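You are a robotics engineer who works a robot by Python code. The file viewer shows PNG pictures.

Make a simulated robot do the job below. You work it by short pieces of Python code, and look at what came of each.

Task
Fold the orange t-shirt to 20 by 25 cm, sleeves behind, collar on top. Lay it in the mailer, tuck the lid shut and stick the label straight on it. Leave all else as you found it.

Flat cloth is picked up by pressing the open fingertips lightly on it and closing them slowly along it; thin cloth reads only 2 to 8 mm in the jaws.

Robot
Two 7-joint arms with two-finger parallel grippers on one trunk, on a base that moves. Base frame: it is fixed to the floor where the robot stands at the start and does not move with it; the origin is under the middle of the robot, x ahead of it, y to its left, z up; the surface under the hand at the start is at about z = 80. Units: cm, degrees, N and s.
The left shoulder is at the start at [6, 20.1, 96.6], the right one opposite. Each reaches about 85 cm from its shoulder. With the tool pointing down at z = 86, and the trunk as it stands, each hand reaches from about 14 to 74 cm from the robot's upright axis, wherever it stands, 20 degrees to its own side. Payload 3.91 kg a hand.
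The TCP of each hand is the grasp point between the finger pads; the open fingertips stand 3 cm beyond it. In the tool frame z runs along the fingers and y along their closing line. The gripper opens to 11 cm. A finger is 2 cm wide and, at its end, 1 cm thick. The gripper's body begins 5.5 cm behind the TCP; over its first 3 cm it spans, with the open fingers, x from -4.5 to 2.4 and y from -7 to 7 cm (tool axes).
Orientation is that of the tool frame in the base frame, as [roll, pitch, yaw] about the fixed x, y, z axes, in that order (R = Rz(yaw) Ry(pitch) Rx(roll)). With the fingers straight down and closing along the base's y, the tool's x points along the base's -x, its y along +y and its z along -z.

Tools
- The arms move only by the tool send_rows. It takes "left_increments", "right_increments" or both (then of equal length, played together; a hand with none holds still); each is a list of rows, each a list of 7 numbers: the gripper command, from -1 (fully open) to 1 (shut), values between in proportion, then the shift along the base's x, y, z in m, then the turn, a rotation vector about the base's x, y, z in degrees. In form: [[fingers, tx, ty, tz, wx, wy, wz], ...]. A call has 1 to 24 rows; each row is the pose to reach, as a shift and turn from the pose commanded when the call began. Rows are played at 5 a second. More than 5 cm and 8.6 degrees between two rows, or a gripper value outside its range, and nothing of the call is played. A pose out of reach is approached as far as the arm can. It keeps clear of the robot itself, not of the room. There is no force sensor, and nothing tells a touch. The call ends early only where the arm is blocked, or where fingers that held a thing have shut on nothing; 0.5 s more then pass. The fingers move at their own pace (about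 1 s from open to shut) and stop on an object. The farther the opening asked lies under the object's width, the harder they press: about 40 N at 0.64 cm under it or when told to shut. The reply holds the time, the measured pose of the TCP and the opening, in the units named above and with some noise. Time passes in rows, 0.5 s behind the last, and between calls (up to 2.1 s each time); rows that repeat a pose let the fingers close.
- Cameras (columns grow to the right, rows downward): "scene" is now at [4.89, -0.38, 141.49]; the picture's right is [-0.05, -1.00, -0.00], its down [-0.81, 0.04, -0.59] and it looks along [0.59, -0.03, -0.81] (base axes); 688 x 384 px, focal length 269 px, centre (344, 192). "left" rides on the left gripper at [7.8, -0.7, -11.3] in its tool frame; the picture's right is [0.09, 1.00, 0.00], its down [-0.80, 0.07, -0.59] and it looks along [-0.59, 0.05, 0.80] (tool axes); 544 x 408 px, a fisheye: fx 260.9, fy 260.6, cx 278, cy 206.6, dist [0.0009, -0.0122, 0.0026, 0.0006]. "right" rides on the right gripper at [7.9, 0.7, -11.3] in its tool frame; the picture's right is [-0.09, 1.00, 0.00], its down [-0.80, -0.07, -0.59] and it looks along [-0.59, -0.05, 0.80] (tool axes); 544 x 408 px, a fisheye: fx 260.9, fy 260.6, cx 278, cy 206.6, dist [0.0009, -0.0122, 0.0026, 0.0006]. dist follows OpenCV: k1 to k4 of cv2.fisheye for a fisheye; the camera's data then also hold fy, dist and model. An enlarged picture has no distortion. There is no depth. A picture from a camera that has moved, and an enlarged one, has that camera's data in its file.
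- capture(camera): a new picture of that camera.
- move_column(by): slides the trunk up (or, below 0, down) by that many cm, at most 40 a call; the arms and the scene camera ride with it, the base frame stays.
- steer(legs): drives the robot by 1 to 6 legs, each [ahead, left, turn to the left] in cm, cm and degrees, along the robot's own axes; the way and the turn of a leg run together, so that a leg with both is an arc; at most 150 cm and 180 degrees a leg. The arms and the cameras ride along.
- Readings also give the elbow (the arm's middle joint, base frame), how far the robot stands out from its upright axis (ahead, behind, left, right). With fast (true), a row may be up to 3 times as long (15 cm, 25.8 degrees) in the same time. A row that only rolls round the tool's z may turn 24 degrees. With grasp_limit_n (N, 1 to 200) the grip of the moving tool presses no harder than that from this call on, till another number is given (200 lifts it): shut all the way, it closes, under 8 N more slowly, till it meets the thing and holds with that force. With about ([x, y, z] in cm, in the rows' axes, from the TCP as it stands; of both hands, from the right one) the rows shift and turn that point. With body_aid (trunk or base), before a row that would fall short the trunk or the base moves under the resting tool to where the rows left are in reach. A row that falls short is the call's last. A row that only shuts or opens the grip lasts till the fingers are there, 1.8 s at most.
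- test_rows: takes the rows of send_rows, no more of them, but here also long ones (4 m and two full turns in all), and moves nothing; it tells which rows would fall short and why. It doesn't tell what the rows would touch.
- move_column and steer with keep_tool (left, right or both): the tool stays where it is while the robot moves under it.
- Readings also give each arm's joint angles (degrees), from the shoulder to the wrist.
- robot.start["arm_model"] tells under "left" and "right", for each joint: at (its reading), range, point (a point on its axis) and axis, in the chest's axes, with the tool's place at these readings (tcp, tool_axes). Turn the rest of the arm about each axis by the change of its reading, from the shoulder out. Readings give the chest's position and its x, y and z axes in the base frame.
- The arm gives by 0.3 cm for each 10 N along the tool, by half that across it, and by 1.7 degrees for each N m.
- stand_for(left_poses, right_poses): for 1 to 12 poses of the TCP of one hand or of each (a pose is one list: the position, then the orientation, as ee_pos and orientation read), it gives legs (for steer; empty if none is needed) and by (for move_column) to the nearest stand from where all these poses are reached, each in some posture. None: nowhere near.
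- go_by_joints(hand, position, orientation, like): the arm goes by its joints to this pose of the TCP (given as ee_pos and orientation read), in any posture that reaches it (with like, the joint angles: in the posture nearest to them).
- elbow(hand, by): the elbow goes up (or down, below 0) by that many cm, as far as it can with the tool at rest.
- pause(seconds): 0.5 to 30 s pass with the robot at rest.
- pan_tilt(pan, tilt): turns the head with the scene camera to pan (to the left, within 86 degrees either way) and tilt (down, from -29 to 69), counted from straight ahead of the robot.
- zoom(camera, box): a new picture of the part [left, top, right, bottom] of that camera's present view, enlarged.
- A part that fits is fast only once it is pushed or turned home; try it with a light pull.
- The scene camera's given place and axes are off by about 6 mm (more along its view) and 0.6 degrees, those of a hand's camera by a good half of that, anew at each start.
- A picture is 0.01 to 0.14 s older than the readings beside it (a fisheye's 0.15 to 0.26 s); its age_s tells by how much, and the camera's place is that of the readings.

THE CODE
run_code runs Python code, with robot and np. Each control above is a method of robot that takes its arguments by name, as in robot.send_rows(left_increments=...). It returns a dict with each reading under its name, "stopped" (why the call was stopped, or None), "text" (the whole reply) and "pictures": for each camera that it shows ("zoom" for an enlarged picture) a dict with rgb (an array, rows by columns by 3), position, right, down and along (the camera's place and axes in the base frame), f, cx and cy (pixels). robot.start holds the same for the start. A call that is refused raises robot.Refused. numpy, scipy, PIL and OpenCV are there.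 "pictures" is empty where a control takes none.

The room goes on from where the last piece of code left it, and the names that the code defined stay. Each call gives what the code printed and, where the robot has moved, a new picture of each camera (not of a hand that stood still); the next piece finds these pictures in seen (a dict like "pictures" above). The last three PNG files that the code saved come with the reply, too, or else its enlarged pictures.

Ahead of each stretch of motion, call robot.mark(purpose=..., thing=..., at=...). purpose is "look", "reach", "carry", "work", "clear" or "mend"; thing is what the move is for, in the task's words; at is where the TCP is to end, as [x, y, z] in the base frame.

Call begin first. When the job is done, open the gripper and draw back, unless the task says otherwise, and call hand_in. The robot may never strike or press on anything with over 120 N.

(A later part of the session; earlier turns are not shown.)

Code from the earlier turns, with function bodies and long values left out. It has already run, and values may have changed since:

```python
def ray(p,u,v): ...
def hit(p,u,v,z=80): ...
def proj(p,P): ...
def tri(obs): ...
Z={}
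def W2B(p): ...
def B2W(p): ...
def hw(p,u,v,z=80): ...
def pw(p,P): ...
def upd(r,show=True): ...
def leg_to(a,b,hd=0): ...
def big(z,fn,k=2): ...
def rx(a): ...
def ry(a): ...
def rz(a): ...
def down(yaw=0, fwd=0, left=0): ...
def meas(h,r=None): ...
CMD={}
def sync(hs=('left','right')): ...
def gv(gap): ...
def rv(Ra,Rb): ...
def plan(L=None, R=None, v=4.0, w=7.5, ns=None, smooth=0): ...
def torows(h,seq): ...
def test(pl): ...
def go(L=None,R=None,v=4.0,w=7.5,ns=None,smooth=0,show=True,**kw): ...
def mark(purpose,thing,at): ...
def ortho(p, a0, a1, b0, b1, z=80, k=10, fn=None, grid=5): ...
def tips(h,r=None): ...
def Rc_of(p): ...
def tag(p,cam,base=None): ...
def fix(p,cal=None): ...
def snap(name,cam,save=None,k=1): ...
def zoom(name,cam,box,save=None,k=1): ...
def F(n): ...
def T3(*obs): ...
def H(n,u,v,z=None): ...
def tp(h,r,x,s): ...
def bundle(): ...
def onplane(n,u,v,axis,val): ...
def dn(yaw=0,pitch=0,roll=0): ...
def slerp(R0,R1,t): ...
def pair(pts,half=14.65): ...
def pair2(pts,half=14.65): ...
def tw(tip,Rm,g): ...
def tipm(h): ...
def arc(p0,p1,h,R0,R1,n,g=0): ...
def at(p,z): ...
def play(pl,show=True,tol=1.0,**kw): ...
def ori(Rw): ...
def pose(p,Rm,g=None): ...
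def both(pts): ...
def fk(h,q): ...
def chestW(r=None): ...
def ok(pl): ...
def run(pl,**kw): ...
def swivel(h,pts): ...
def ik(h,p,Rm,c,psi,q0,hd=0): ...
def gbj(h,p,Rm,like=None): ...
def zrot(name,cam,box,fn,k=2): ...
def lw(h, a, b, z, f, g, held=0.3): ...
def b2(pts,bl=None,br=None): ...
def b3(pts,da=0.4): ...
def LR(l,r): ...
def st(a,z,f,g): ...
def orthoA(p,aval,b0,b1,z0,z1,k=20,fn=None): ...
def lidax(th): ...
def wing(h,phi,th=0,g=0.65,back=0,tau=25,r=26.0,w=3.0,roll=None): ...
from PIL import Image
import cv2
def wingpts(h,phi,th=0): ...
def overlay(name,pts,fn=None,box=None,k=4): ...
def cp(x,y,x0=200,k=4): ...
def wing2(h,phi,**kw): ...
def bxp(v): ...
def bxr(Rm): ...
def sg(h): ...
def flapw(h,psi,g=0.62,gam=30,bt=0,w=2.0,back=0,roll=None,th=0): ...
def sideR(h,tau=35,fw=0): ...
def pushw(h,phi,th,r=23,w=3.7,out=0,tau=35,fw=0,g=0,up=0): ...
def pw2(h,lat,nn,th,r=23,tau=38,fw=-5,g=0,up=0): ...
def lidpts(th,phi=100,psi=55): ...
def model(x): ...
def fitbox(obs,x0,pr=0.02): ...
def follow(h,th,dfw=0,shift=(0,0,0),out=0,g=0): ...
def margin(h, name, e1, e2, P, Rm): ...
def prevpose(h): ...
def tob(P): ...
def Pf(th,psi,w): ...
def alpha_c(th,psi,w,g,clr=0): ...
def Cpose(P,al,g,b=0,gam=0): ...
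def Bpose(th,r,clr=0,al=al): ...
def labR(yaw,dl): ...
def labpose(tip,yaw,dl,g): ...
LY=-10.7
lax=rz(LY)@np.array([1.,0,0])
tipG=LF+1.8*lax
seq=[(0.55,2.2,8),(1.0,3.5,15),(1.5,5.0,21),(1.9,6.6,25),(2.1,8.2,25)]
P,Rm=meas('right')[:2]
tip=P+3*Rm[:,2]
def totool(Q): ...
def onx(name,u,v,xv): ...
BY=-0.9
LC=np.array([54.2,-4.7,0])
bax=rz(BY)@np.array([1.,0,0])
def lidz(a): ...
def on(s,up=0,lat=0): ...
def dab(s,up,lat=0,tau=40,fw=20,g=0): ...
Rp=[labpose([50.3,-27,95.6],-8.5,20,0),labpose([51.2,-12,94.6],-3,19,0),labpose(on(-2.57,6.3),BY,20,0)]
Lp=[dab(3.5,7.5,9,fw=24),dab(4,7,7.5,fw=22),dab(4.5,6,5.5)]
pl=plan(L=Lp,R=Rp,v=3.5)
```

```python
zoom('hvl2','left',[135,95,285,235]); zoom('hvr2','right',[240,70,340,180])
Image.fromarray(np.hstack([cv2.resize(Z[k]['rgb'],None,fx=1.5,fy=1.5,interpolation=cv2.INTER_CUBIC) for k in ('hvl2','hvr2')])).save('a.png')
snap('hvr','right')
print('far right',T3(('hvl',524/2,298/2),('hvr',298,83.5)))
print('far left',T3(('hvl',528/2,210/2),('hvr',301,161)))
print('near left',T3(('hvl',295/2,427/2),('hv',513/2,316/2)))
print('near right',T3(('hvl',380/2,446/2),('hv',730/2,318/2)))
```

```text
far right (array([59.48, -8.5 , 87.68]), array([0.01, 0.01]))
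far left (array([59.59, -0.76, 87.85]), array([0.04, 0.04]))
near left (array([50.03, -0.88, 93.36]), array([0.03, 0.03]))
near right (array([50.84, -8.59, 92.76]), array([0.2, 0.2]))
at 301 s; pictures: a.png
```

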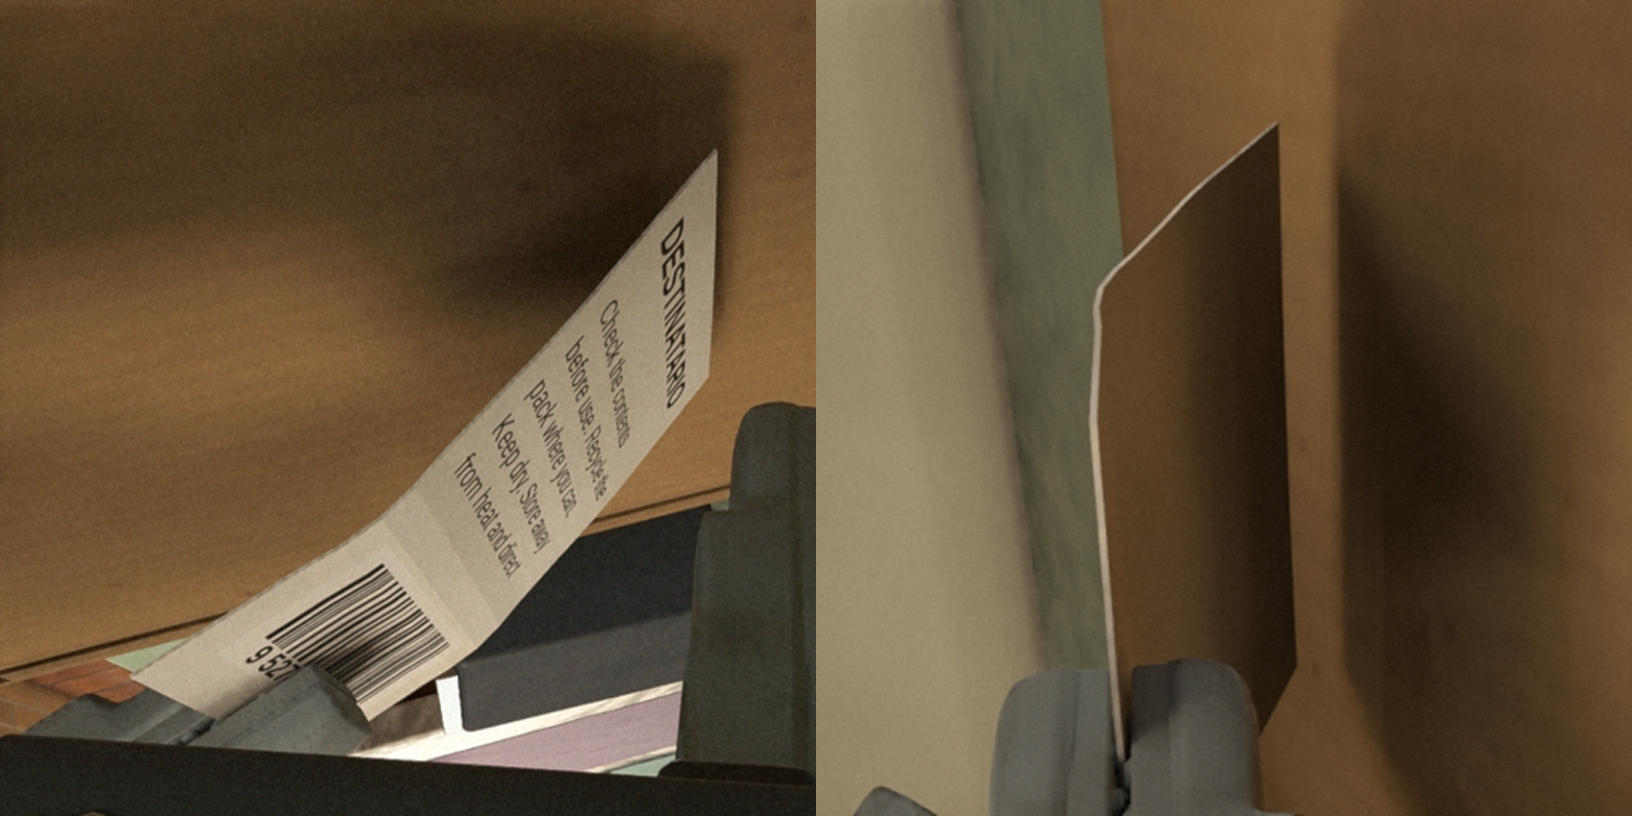

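```python
Rr=[labpose(on(-2.3,5.2),BY,20,0),labpose(on(-2.9,4.4),BY,21,0),labpose(on(-3.4,3.5),BY,23.5,0),labpose(on(-3.65,2.5),BY,27,0)]
Lr=[dab(4.3,5.4,4),dab(4.1,4.4,2.3),dab(4.0,3.3,0.8),dab(3.9,2.2,0),dab(3.9,1.1),dab(3.9,0.3),dab(3.9,-0.2),dab(3.9,-0.2)]
Rr+=[Rr[-1]]*(len(Lr)-len(Rr))
mark('carry','label (lay it on the lid)',Rr[-1][0])
run({'left':Lr,'right':Rr})
zoom('pl1','left',[135,75,335,275]); zoom('pr1_','right',[200,40,380,220])
Image.fromarray(np.hstack([cv2.resize(Z[k]['rgb'],None,fx=1.3,fy=1.3,interpolation=cv2.INTER_CUBIC) for k in ('pl1','pr1_')])).save('a.png')
```

```text
TEST n 8 : every row is in reach
MSG ["left joints allow a turn about the tool's z of: [80.0, -290.0]", "right joints allow a turn about the tool's z of: [360.0, -200.0]"]
t 303.1 stopped None
  left W [57.88 -3.56 89.61] ori [154.3, 37.3, 77.1] gap 0.0 q [-3.8, 63.9, 9.9, 45.3, 13.1, 54.0, -100.7] elb [ 23.49  18.55 111.9 ]
  right W [47.91 -4.74 90.39] ori [-117.2, 0.0, -86.5] gap 0.04 q [-31.5, 48.8, -3.2, 100.3, 57.4, -42.4, -139.1] elb [ 14.9 -20.1 122.7]
  base W [-12.73  -4.67] hd 0.1 chest z 97.18
  err left [-0.01 -0.04  0.24] [-0.2  -0.18 -0.21]
  err right [ 0.03 -0.14  0.01] [ 0.   0.2 -0. ]
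at 303 s; pictures: scene, right, left, a.png
```

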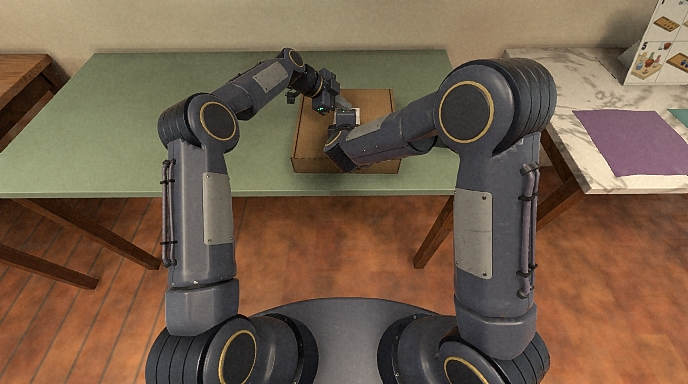

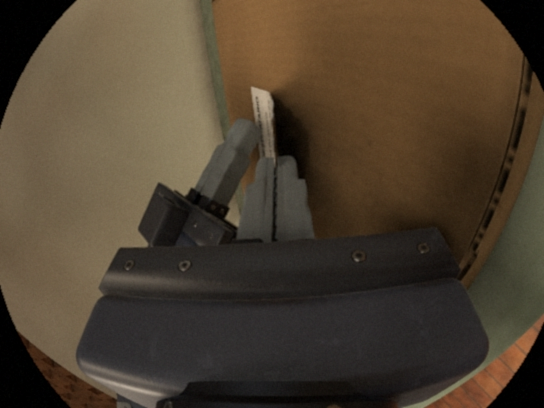

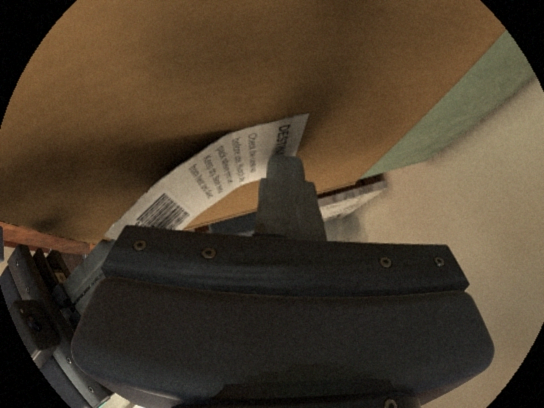

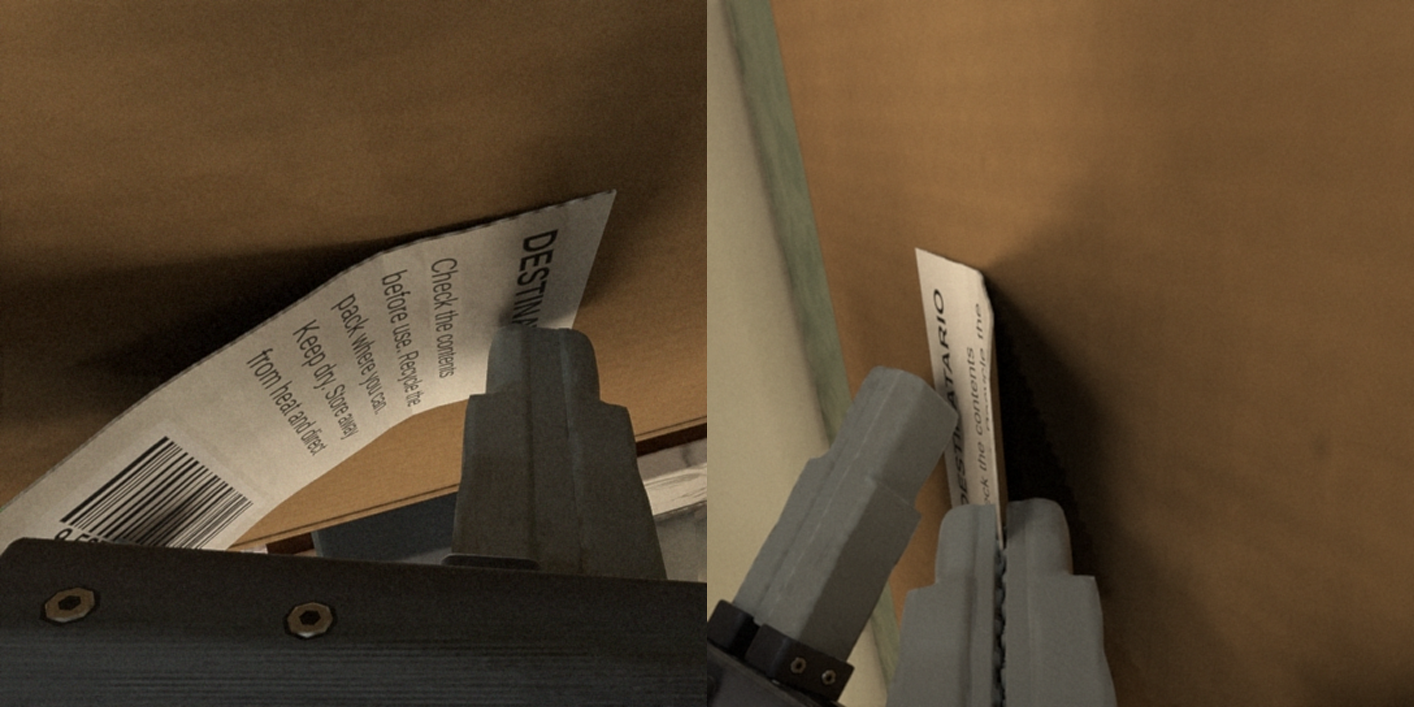

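```python
A=H('pl1',616/1.3,190/1.3,86.6); B=H('pl1',420/1.3,237/1.3,86.6); C=H('pr1_',(916-707)/1.3,248/1.3,86.6)
print(A,B,C,'side',np.degrees(np.arctan2(*(A-B)[[1,0]])),'end',np.degrees(np.arctan2(-(A-C)[0],(A-C)[1])))
P,Rm=CMD['right']; zt=Rm[:,2]
rows=[(P,Rm,1.3),(P-0.8*zt,Rm,1.4),(P-2.6*zt,Rm,1.4),(P-5.0*zt,Rm,1.4)]
rows+=plan(R=[rows[-1],labpose([42.5,-9,94.5],-3,24,1.4)])['right'][-2:] if False else [labpose(on(-10,6.2,-2),BY,25,1.4),labpose(on(-12,7.5,-5.5),BY-1,23,1.4)]
mark('clear','label',rows[-1][0])
run({'right':rows})
zoom('pl2','left',[135,75,335,275]); zoom('ps2','scene',[290,70,420,170]); 
Image.fromarray(np.hstack([Z['pl2']['rgb'],cv2.resize(Z['ps2']['rgb'],(975,544))])).save('a.png')
```

```text
[59.73 -0.85 86.6 ] [56.67 -0.83 86.6 ] [59.49 -8.64 86.6 ] side -0.37605585689294696 end -1.70840140063764
TEST n 6 : every row is in reach
MSG ["right joints allow a turn about the tool's z of: [360.0, -190.0]"]
t 305.9 stopped None
  left W [57.89 -3.56 89.6 ] ori [154.4, 37.4, 77.2] gap 0.0 q [-3.8, 64.0, 9.9, 45.1, 13.1, 54.2, -100.7] elb [ 23.48  18.45 111.8 ]
  right W [39.31 -9.99 95.11] ori [-113.0, 0.1, -87.7] gap 1.34 q [-33.6, 32.8, -2.2, 121.6, 52.8, -50.8, -132.1] elb [  8.49 -25.23 127.4 ]
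  base W [-12.73  -4.67] hd 0.1 chest z 97.16
  err right [-0.05 -0.07  0.  ] [ 0.1 -0.  -0.2]
at 306 s; pictures: scene, right, a.png
```

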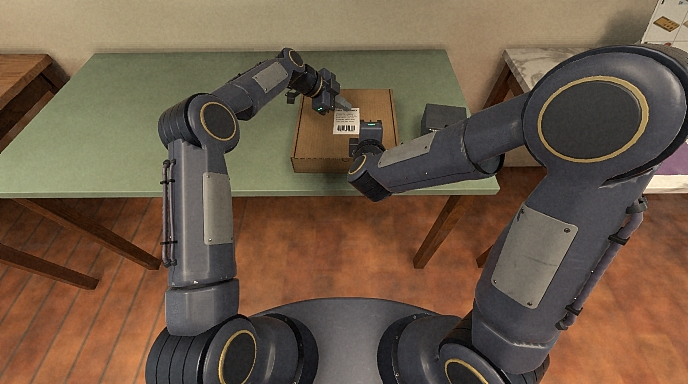

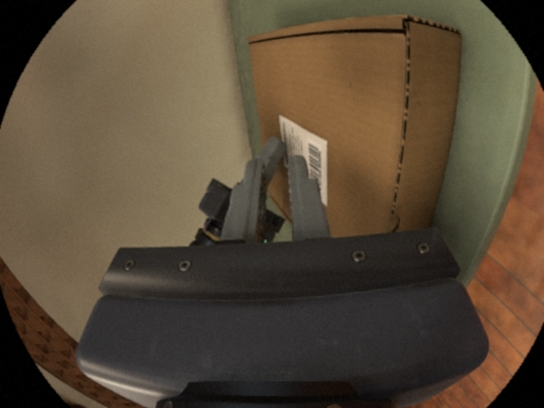

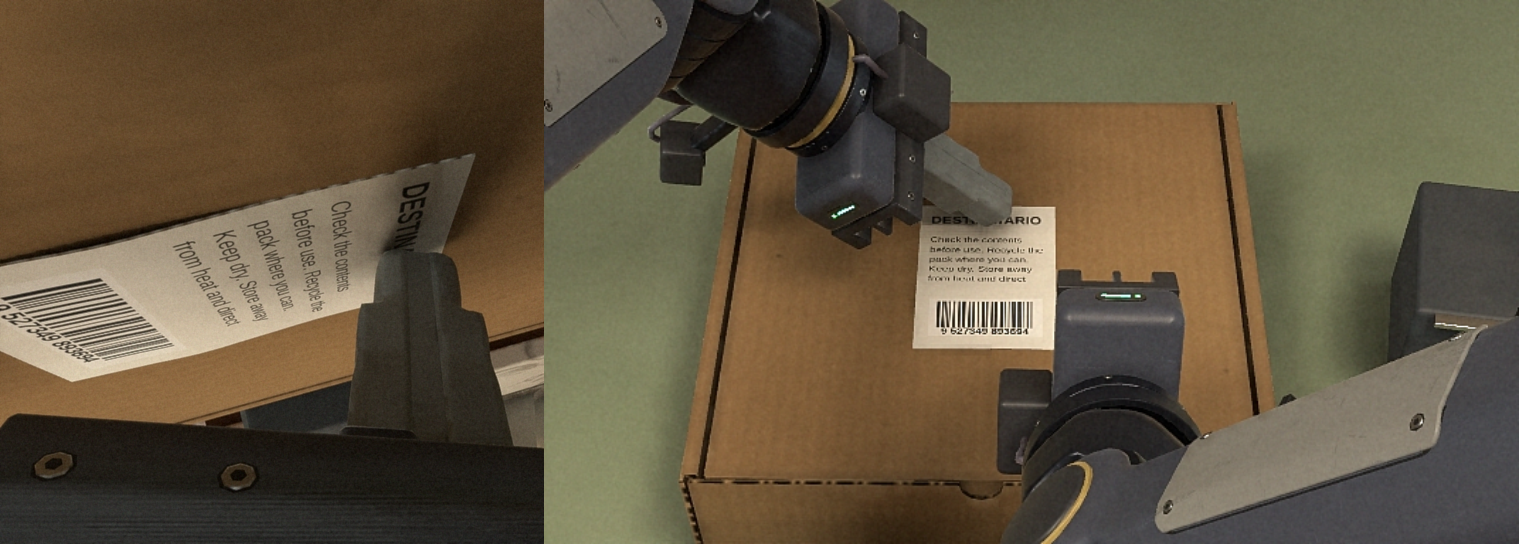

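```python
Lr=[dab(3.3,0.8),dab(1.2,1.3),dab(-0.4,0.6),dab(-0.4,-0.2),dab(-0.4,-0.25)]
tR=CMD['right'][0]+3*CMD['right'][1][:,2]
Rr=[labpose(tR+(np.array([41.5,-25,99])-tR)*s,BY-1-2*s,23-3*s,1.4+6.6*s) for s in (0.15,0.38,0.62,0.85,1)]
mark('work','label (press it down)',Lr[-1][0])
run({'left':Lr,'right':Rr})
Lr=[dab(-0.9,0.7),dab(-2.8,1.2),dab(-4.3,0.6),dab(-4.3,-0.25),dab(-4.3,-0.3)]
mark('work','label (press it down)',Lr[-1][0])
run({'left':Lr})
zoom('pl3','left',[215,60,415,260]); zoom('ps3','scene',[280,80,410,180]); 
Image.fromarray(np.hstack([Z['pl3']['rgb'],cv2.resize(Z['ps3']['rgb'],(975,544))])).save('a.png')
```

```text
TEST n 5 : every row is in reach
MSG ["left joints allow a turn about the tool's z of: [100.0, -300.0]", "right joints allow a turn about the tool's z of: [360.0, -210.0]"]
t 307.9 stopped None
  left W [53.58 -3.46 89.57] ori [154.3, 37.4, 77.2] gap 0.0 q [-2.2, 55.9, 11.5, 61.8, 13.9, 45.6, -102.4] elb [ 21.16  20.84 115.3 ]
  right W [ 38.71 -24.87 100.09] ori [-110.2, -0.1, -89.4] gap 7.96 q [-19.9, 11.7, -10.4, 129.2, 33.1, -36.1, -130.5] elb [ -0.32 -34.18 129.1 ]
  base W [-12.73  -4.67] hd 0.1 chest z 97.16
  err left [-0.01 -0.01  0.29] [-0.3  -0.15 -0.11]
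  err right [ 0.02 -0.06  0.06] [-0.09  0.21  0.1 ]
TEST n 5 : every row is in reach
MSG ["left joints allow a turn about the tool's z of: [110.0, -300.0]"]
t 309.3 stopped None
  left W [49.74 -3.37 89.37] ori [154.3, 37.3, 77.2] gap 0.0 q [-0.8, 50.2, 13.1, 74.0, 14.5, 39.3, -103.6] elb [ 19.08  22.4  117.6 ]
  right W [ 38.72 -24.86 100.09] ori [-110.2, -0.2, -89.4] gap 7.96 q [-19.9, 11.7, -10.4, 129.2, 33.1, -36.1, -130.5] elb [ -0.32 -34.18 129.1 ]
  base W [-12.73  -4.67] hd 0.1 chest z 97.17
  err left [0.05 0.02 0.18] [-0.2  -0.18 -0.11]
at 309 s; pictures: scene, right, left, a.png
```

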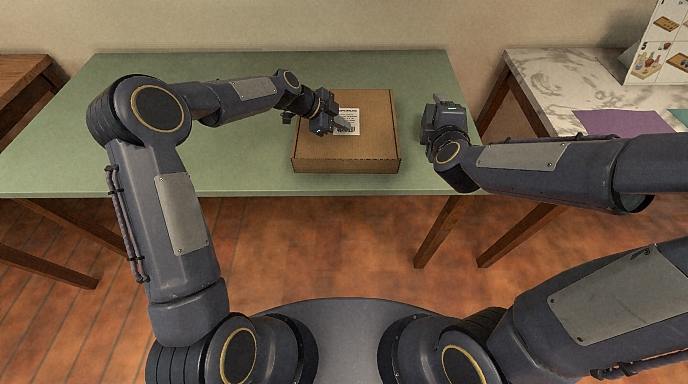

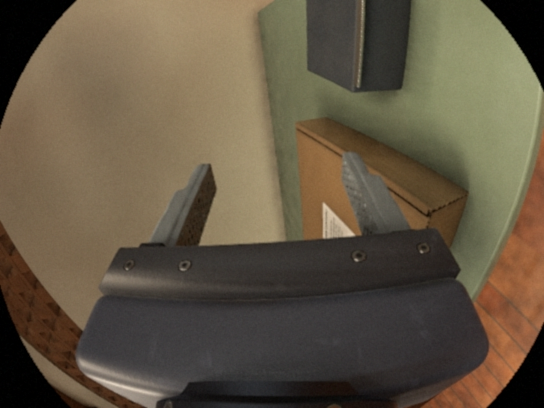

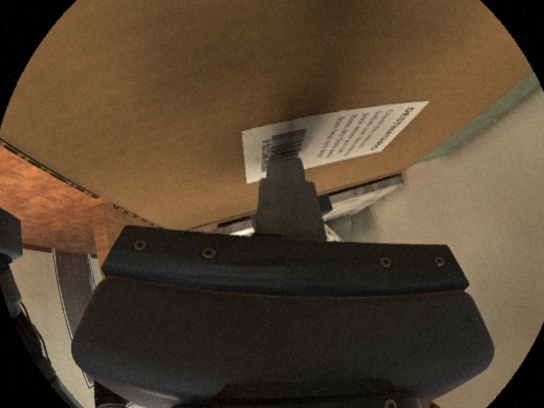

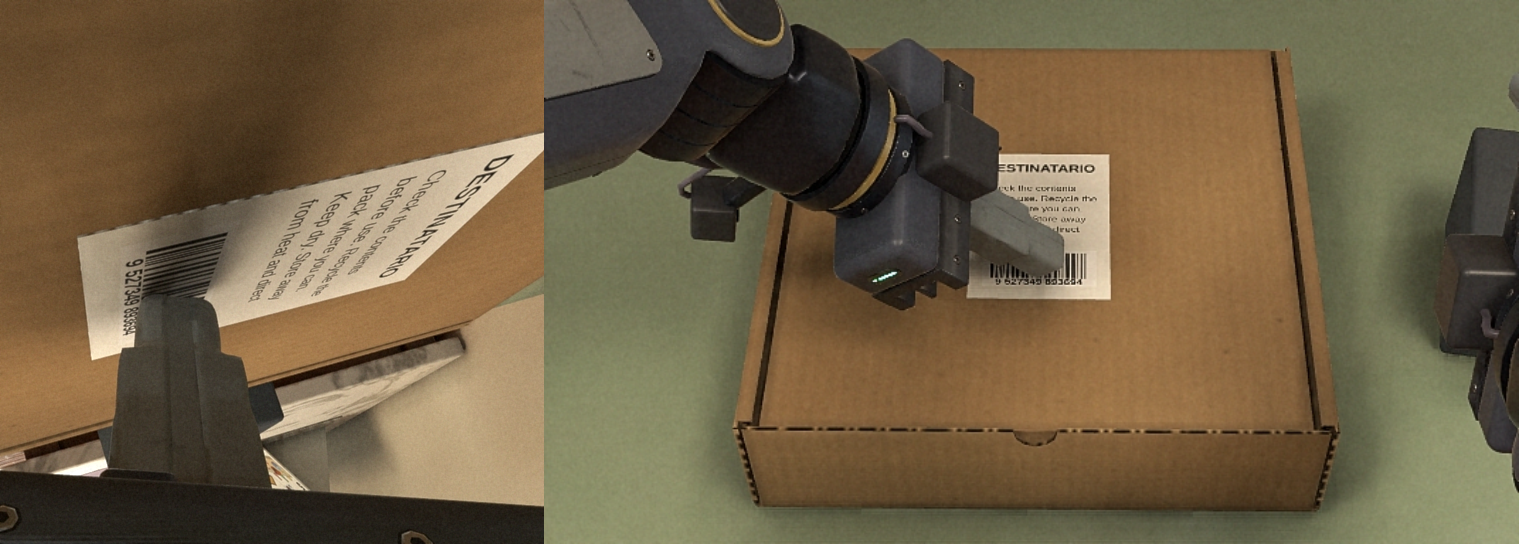

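```python
pl={'left':[dab(-4.3,1.2,0.3),dab(-3.8,3.0,2.5),dab(-3.3,4.2,6.0)]}
mark('clear','label',pl['left'][-1][0])
run(pl)
zoom('pl4','left',[215,90,395,270],'a.png',2)
zoom('ps4','scene',[280,80,410,180],'b.png',2)
ortho(F('ps4'),32,74,-26,16,86.5,22,'o1.png')
```

```text
TEST n 3 : every row is in reach
MSG ["left joints allow a turn about the tool's z of: [100.0, -300.0]"]
t 310.3 stopped None
  left W [50.75  2.59 93.67] ori [154.5, 37.2, 77.3] gap 0.0 q [2.7, 45.6, 11.6, 69.4, 15.6, 49.8, -105.5] elb [ 17.33  24.44 119.  ]
  right W [ 38.72 -24.85 100.1 ] ori [-110.2, -0.1, -89.4] gap 7.96 q [-19.9, 11.6, -10.4, 129.2, 33.3, -36.0, -130.7] elb [ -0.32 -34.18 129.  ]
  base W [-12.73  -4.67] hd 0.1 chest z 97.11
  err left [-0.03  0.   -0.03] [-0.06 -0.05 -0.13]
at 310 s; pictures: scene, left, a.png, b.png, o1.png
```

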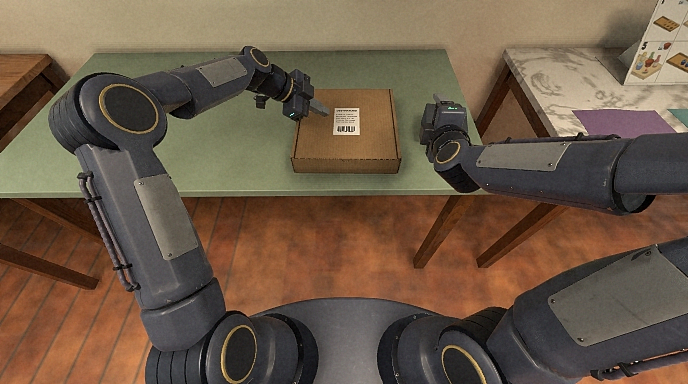

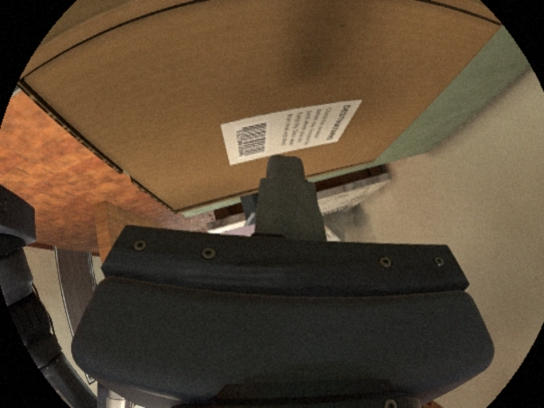

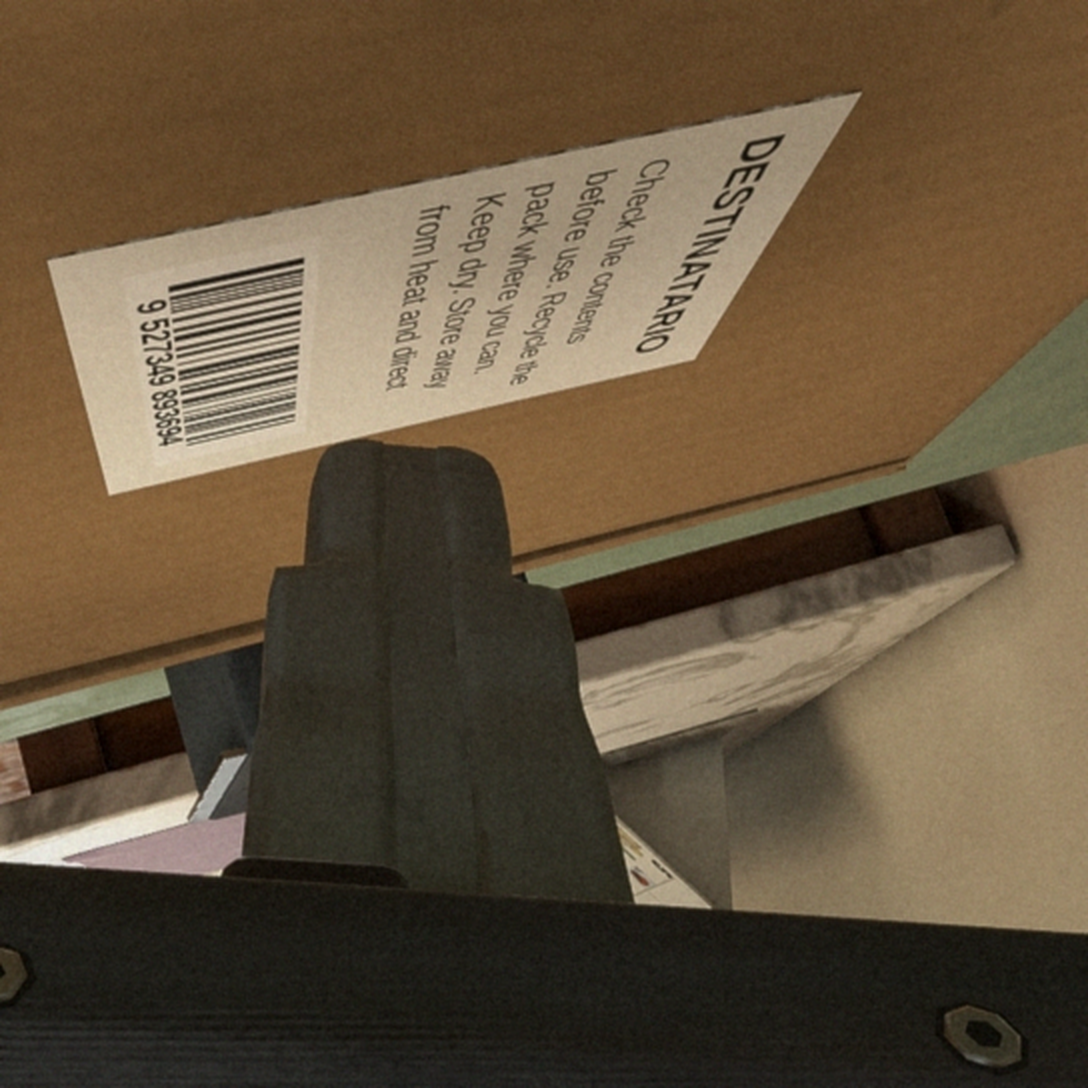

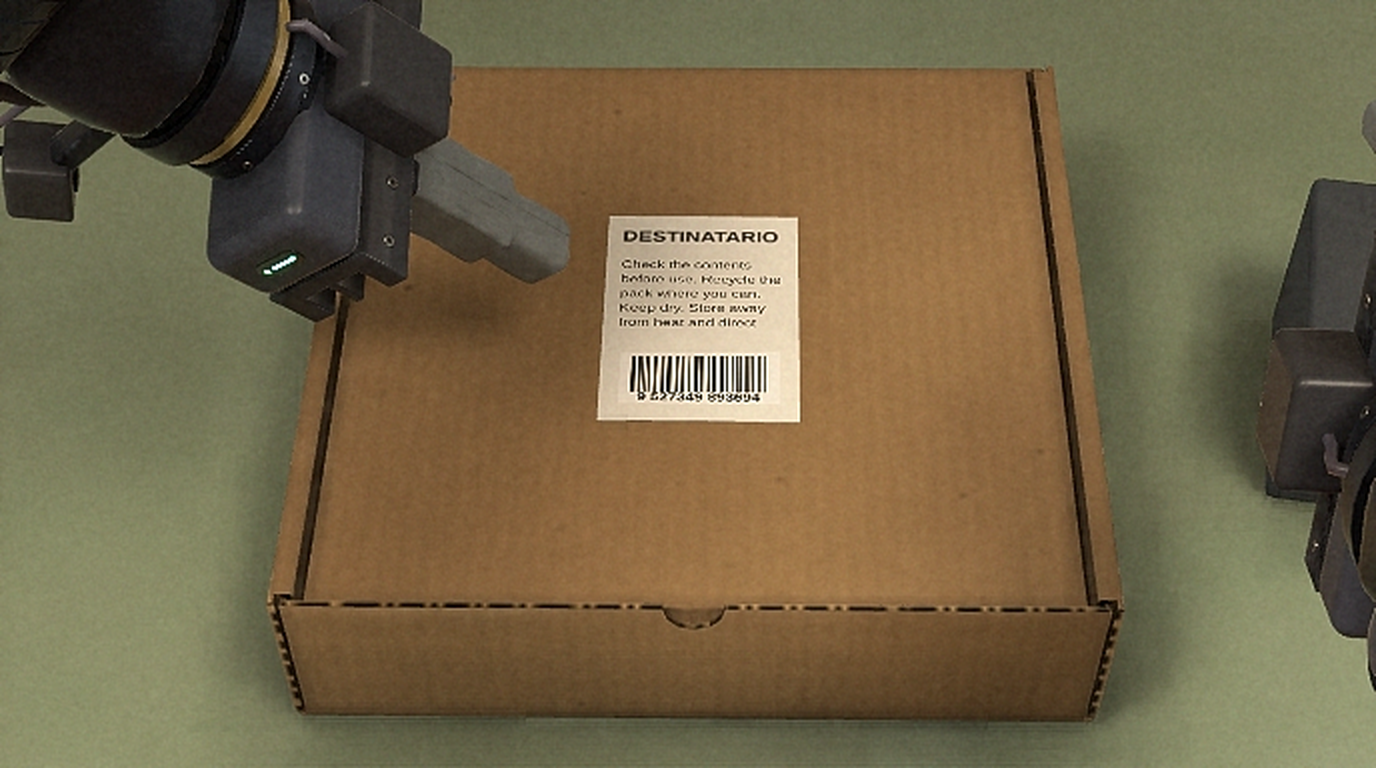

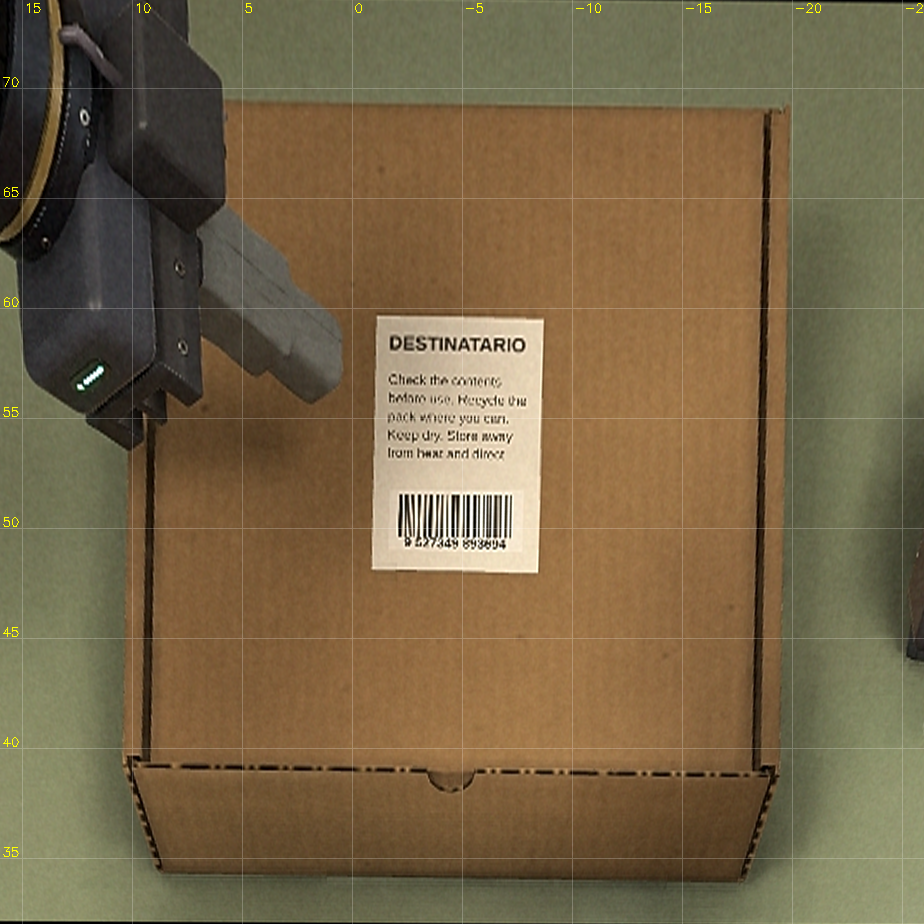

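```python
Rm=CMD['left'][1]
pl=plan(L=[tw([49,7,96.5],Rm,4),tw([42,17,100],Rm,8)])
mark('clear','mailer',pl['left'][-1][0])
run(pl)
zoom('fin','scene',[260,70,490,200],'a.png',2)
A,B,C,D_=[H('fin',*np.ravel(proj(F('fin'),W2B(p)))[:2],86.5) for p in (on(5),on(-5),on(0),on(0))]
lab=[H('ps4',u/2,v/2,86.5) for u,v in [(610,216),(798,217.5),(800,422),(597,420)]]
ax=lab[0]+lab[1]-lab[2]-lab[3]; print('label yaw',np.degrees(np.arctan2(ax[1],ax[0])).round(2),'centre',np.mean(lab,0).round(1))
w=[H('ps4',u/2,v/2,86.5) for u,v in [(1053,67),(1123,605),(268,598)]]; print('box side yaw',np.degrees(np.arctan2(*(w[0]-w[1])[[1,0]])).round(2),'front yaw',np.degrees(np.arctan2(-(w[2]-w[1])[0],(w[2]-w[1])[1])).round(2))
print('printer corner now',H('cs2',1258/2,199/2,87.3).round(1),'before',H('cs1',1024/2,199/2,87.3).round(1))
```

```text
TEST n 7 : every row is in reach
MSG ["left joints allow a turn about the tool's z of: [60.0, -300.0]"]
t 312.2 stopped None
  left W [ 41.28  18.96 102.11] ori [154.4, 37.2, 77.6] gap 8.01 q [21.3, 23.4, 13.3, 79.5, 19.9, 67.1, -116.7] elb [  5.65  30.46 124.6 ]
  right W [ 38.73 -24.81 100.1 ] ori [-110.2, -0.2, -89.4] gap 7.96 q [-19.9, 11.7, -10.4, 129.1, 33.2, -36.0, -130.6] elb [ -0.32 -34.18 129.  ]
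  base W [-12.73  -4.67] hd 0.1 chest z 97.11
  err left [ 0.03  0.02 -0.05] [-0.08 -0.13  0.23]
label yaw -1.27 centre [53.7 -4.8 86.5]
box side yaw -0.99 front yaw -0.92
printer corner now [ 60.5 -29.5  87.3] before [ 60.5 -29.6  87.3]
at 312 s; pictures: scene, left, a.png
```

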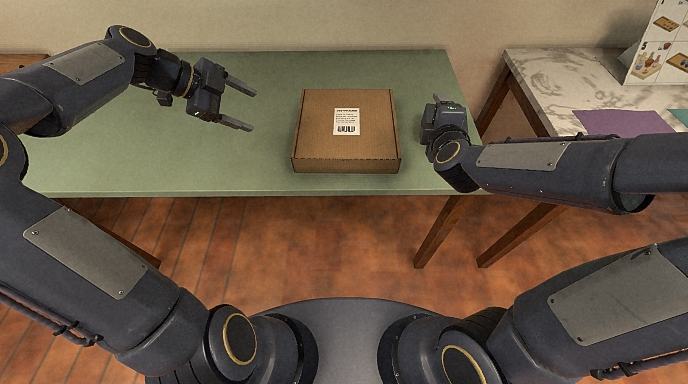

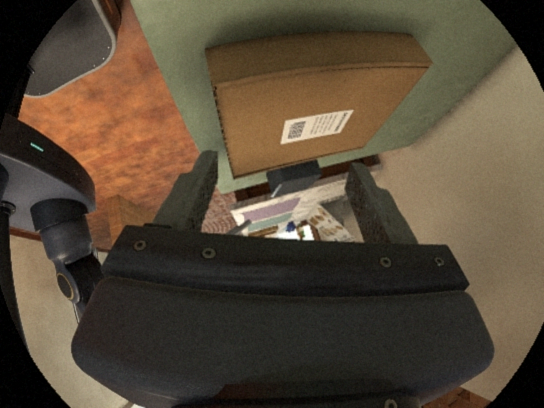

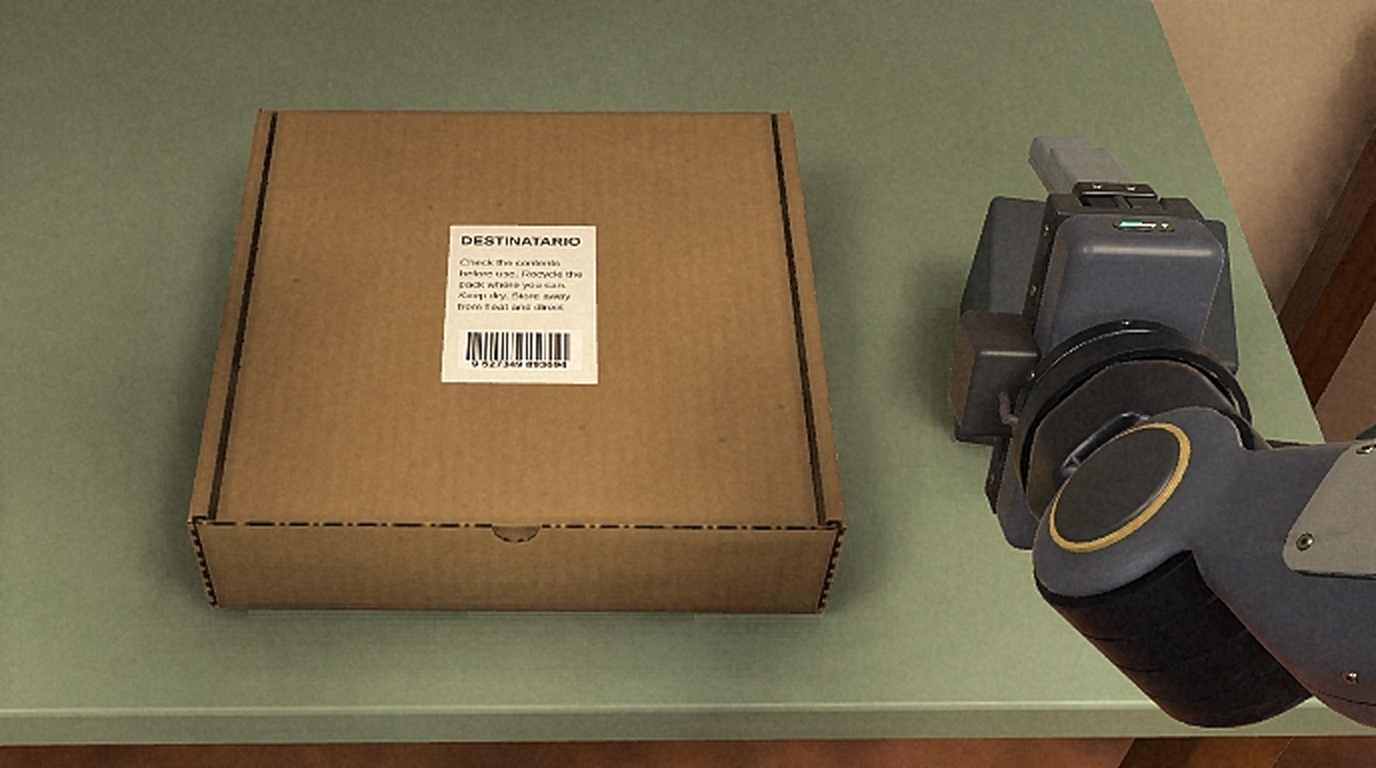

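Request:
hand_in()

```text
Handed in.
```

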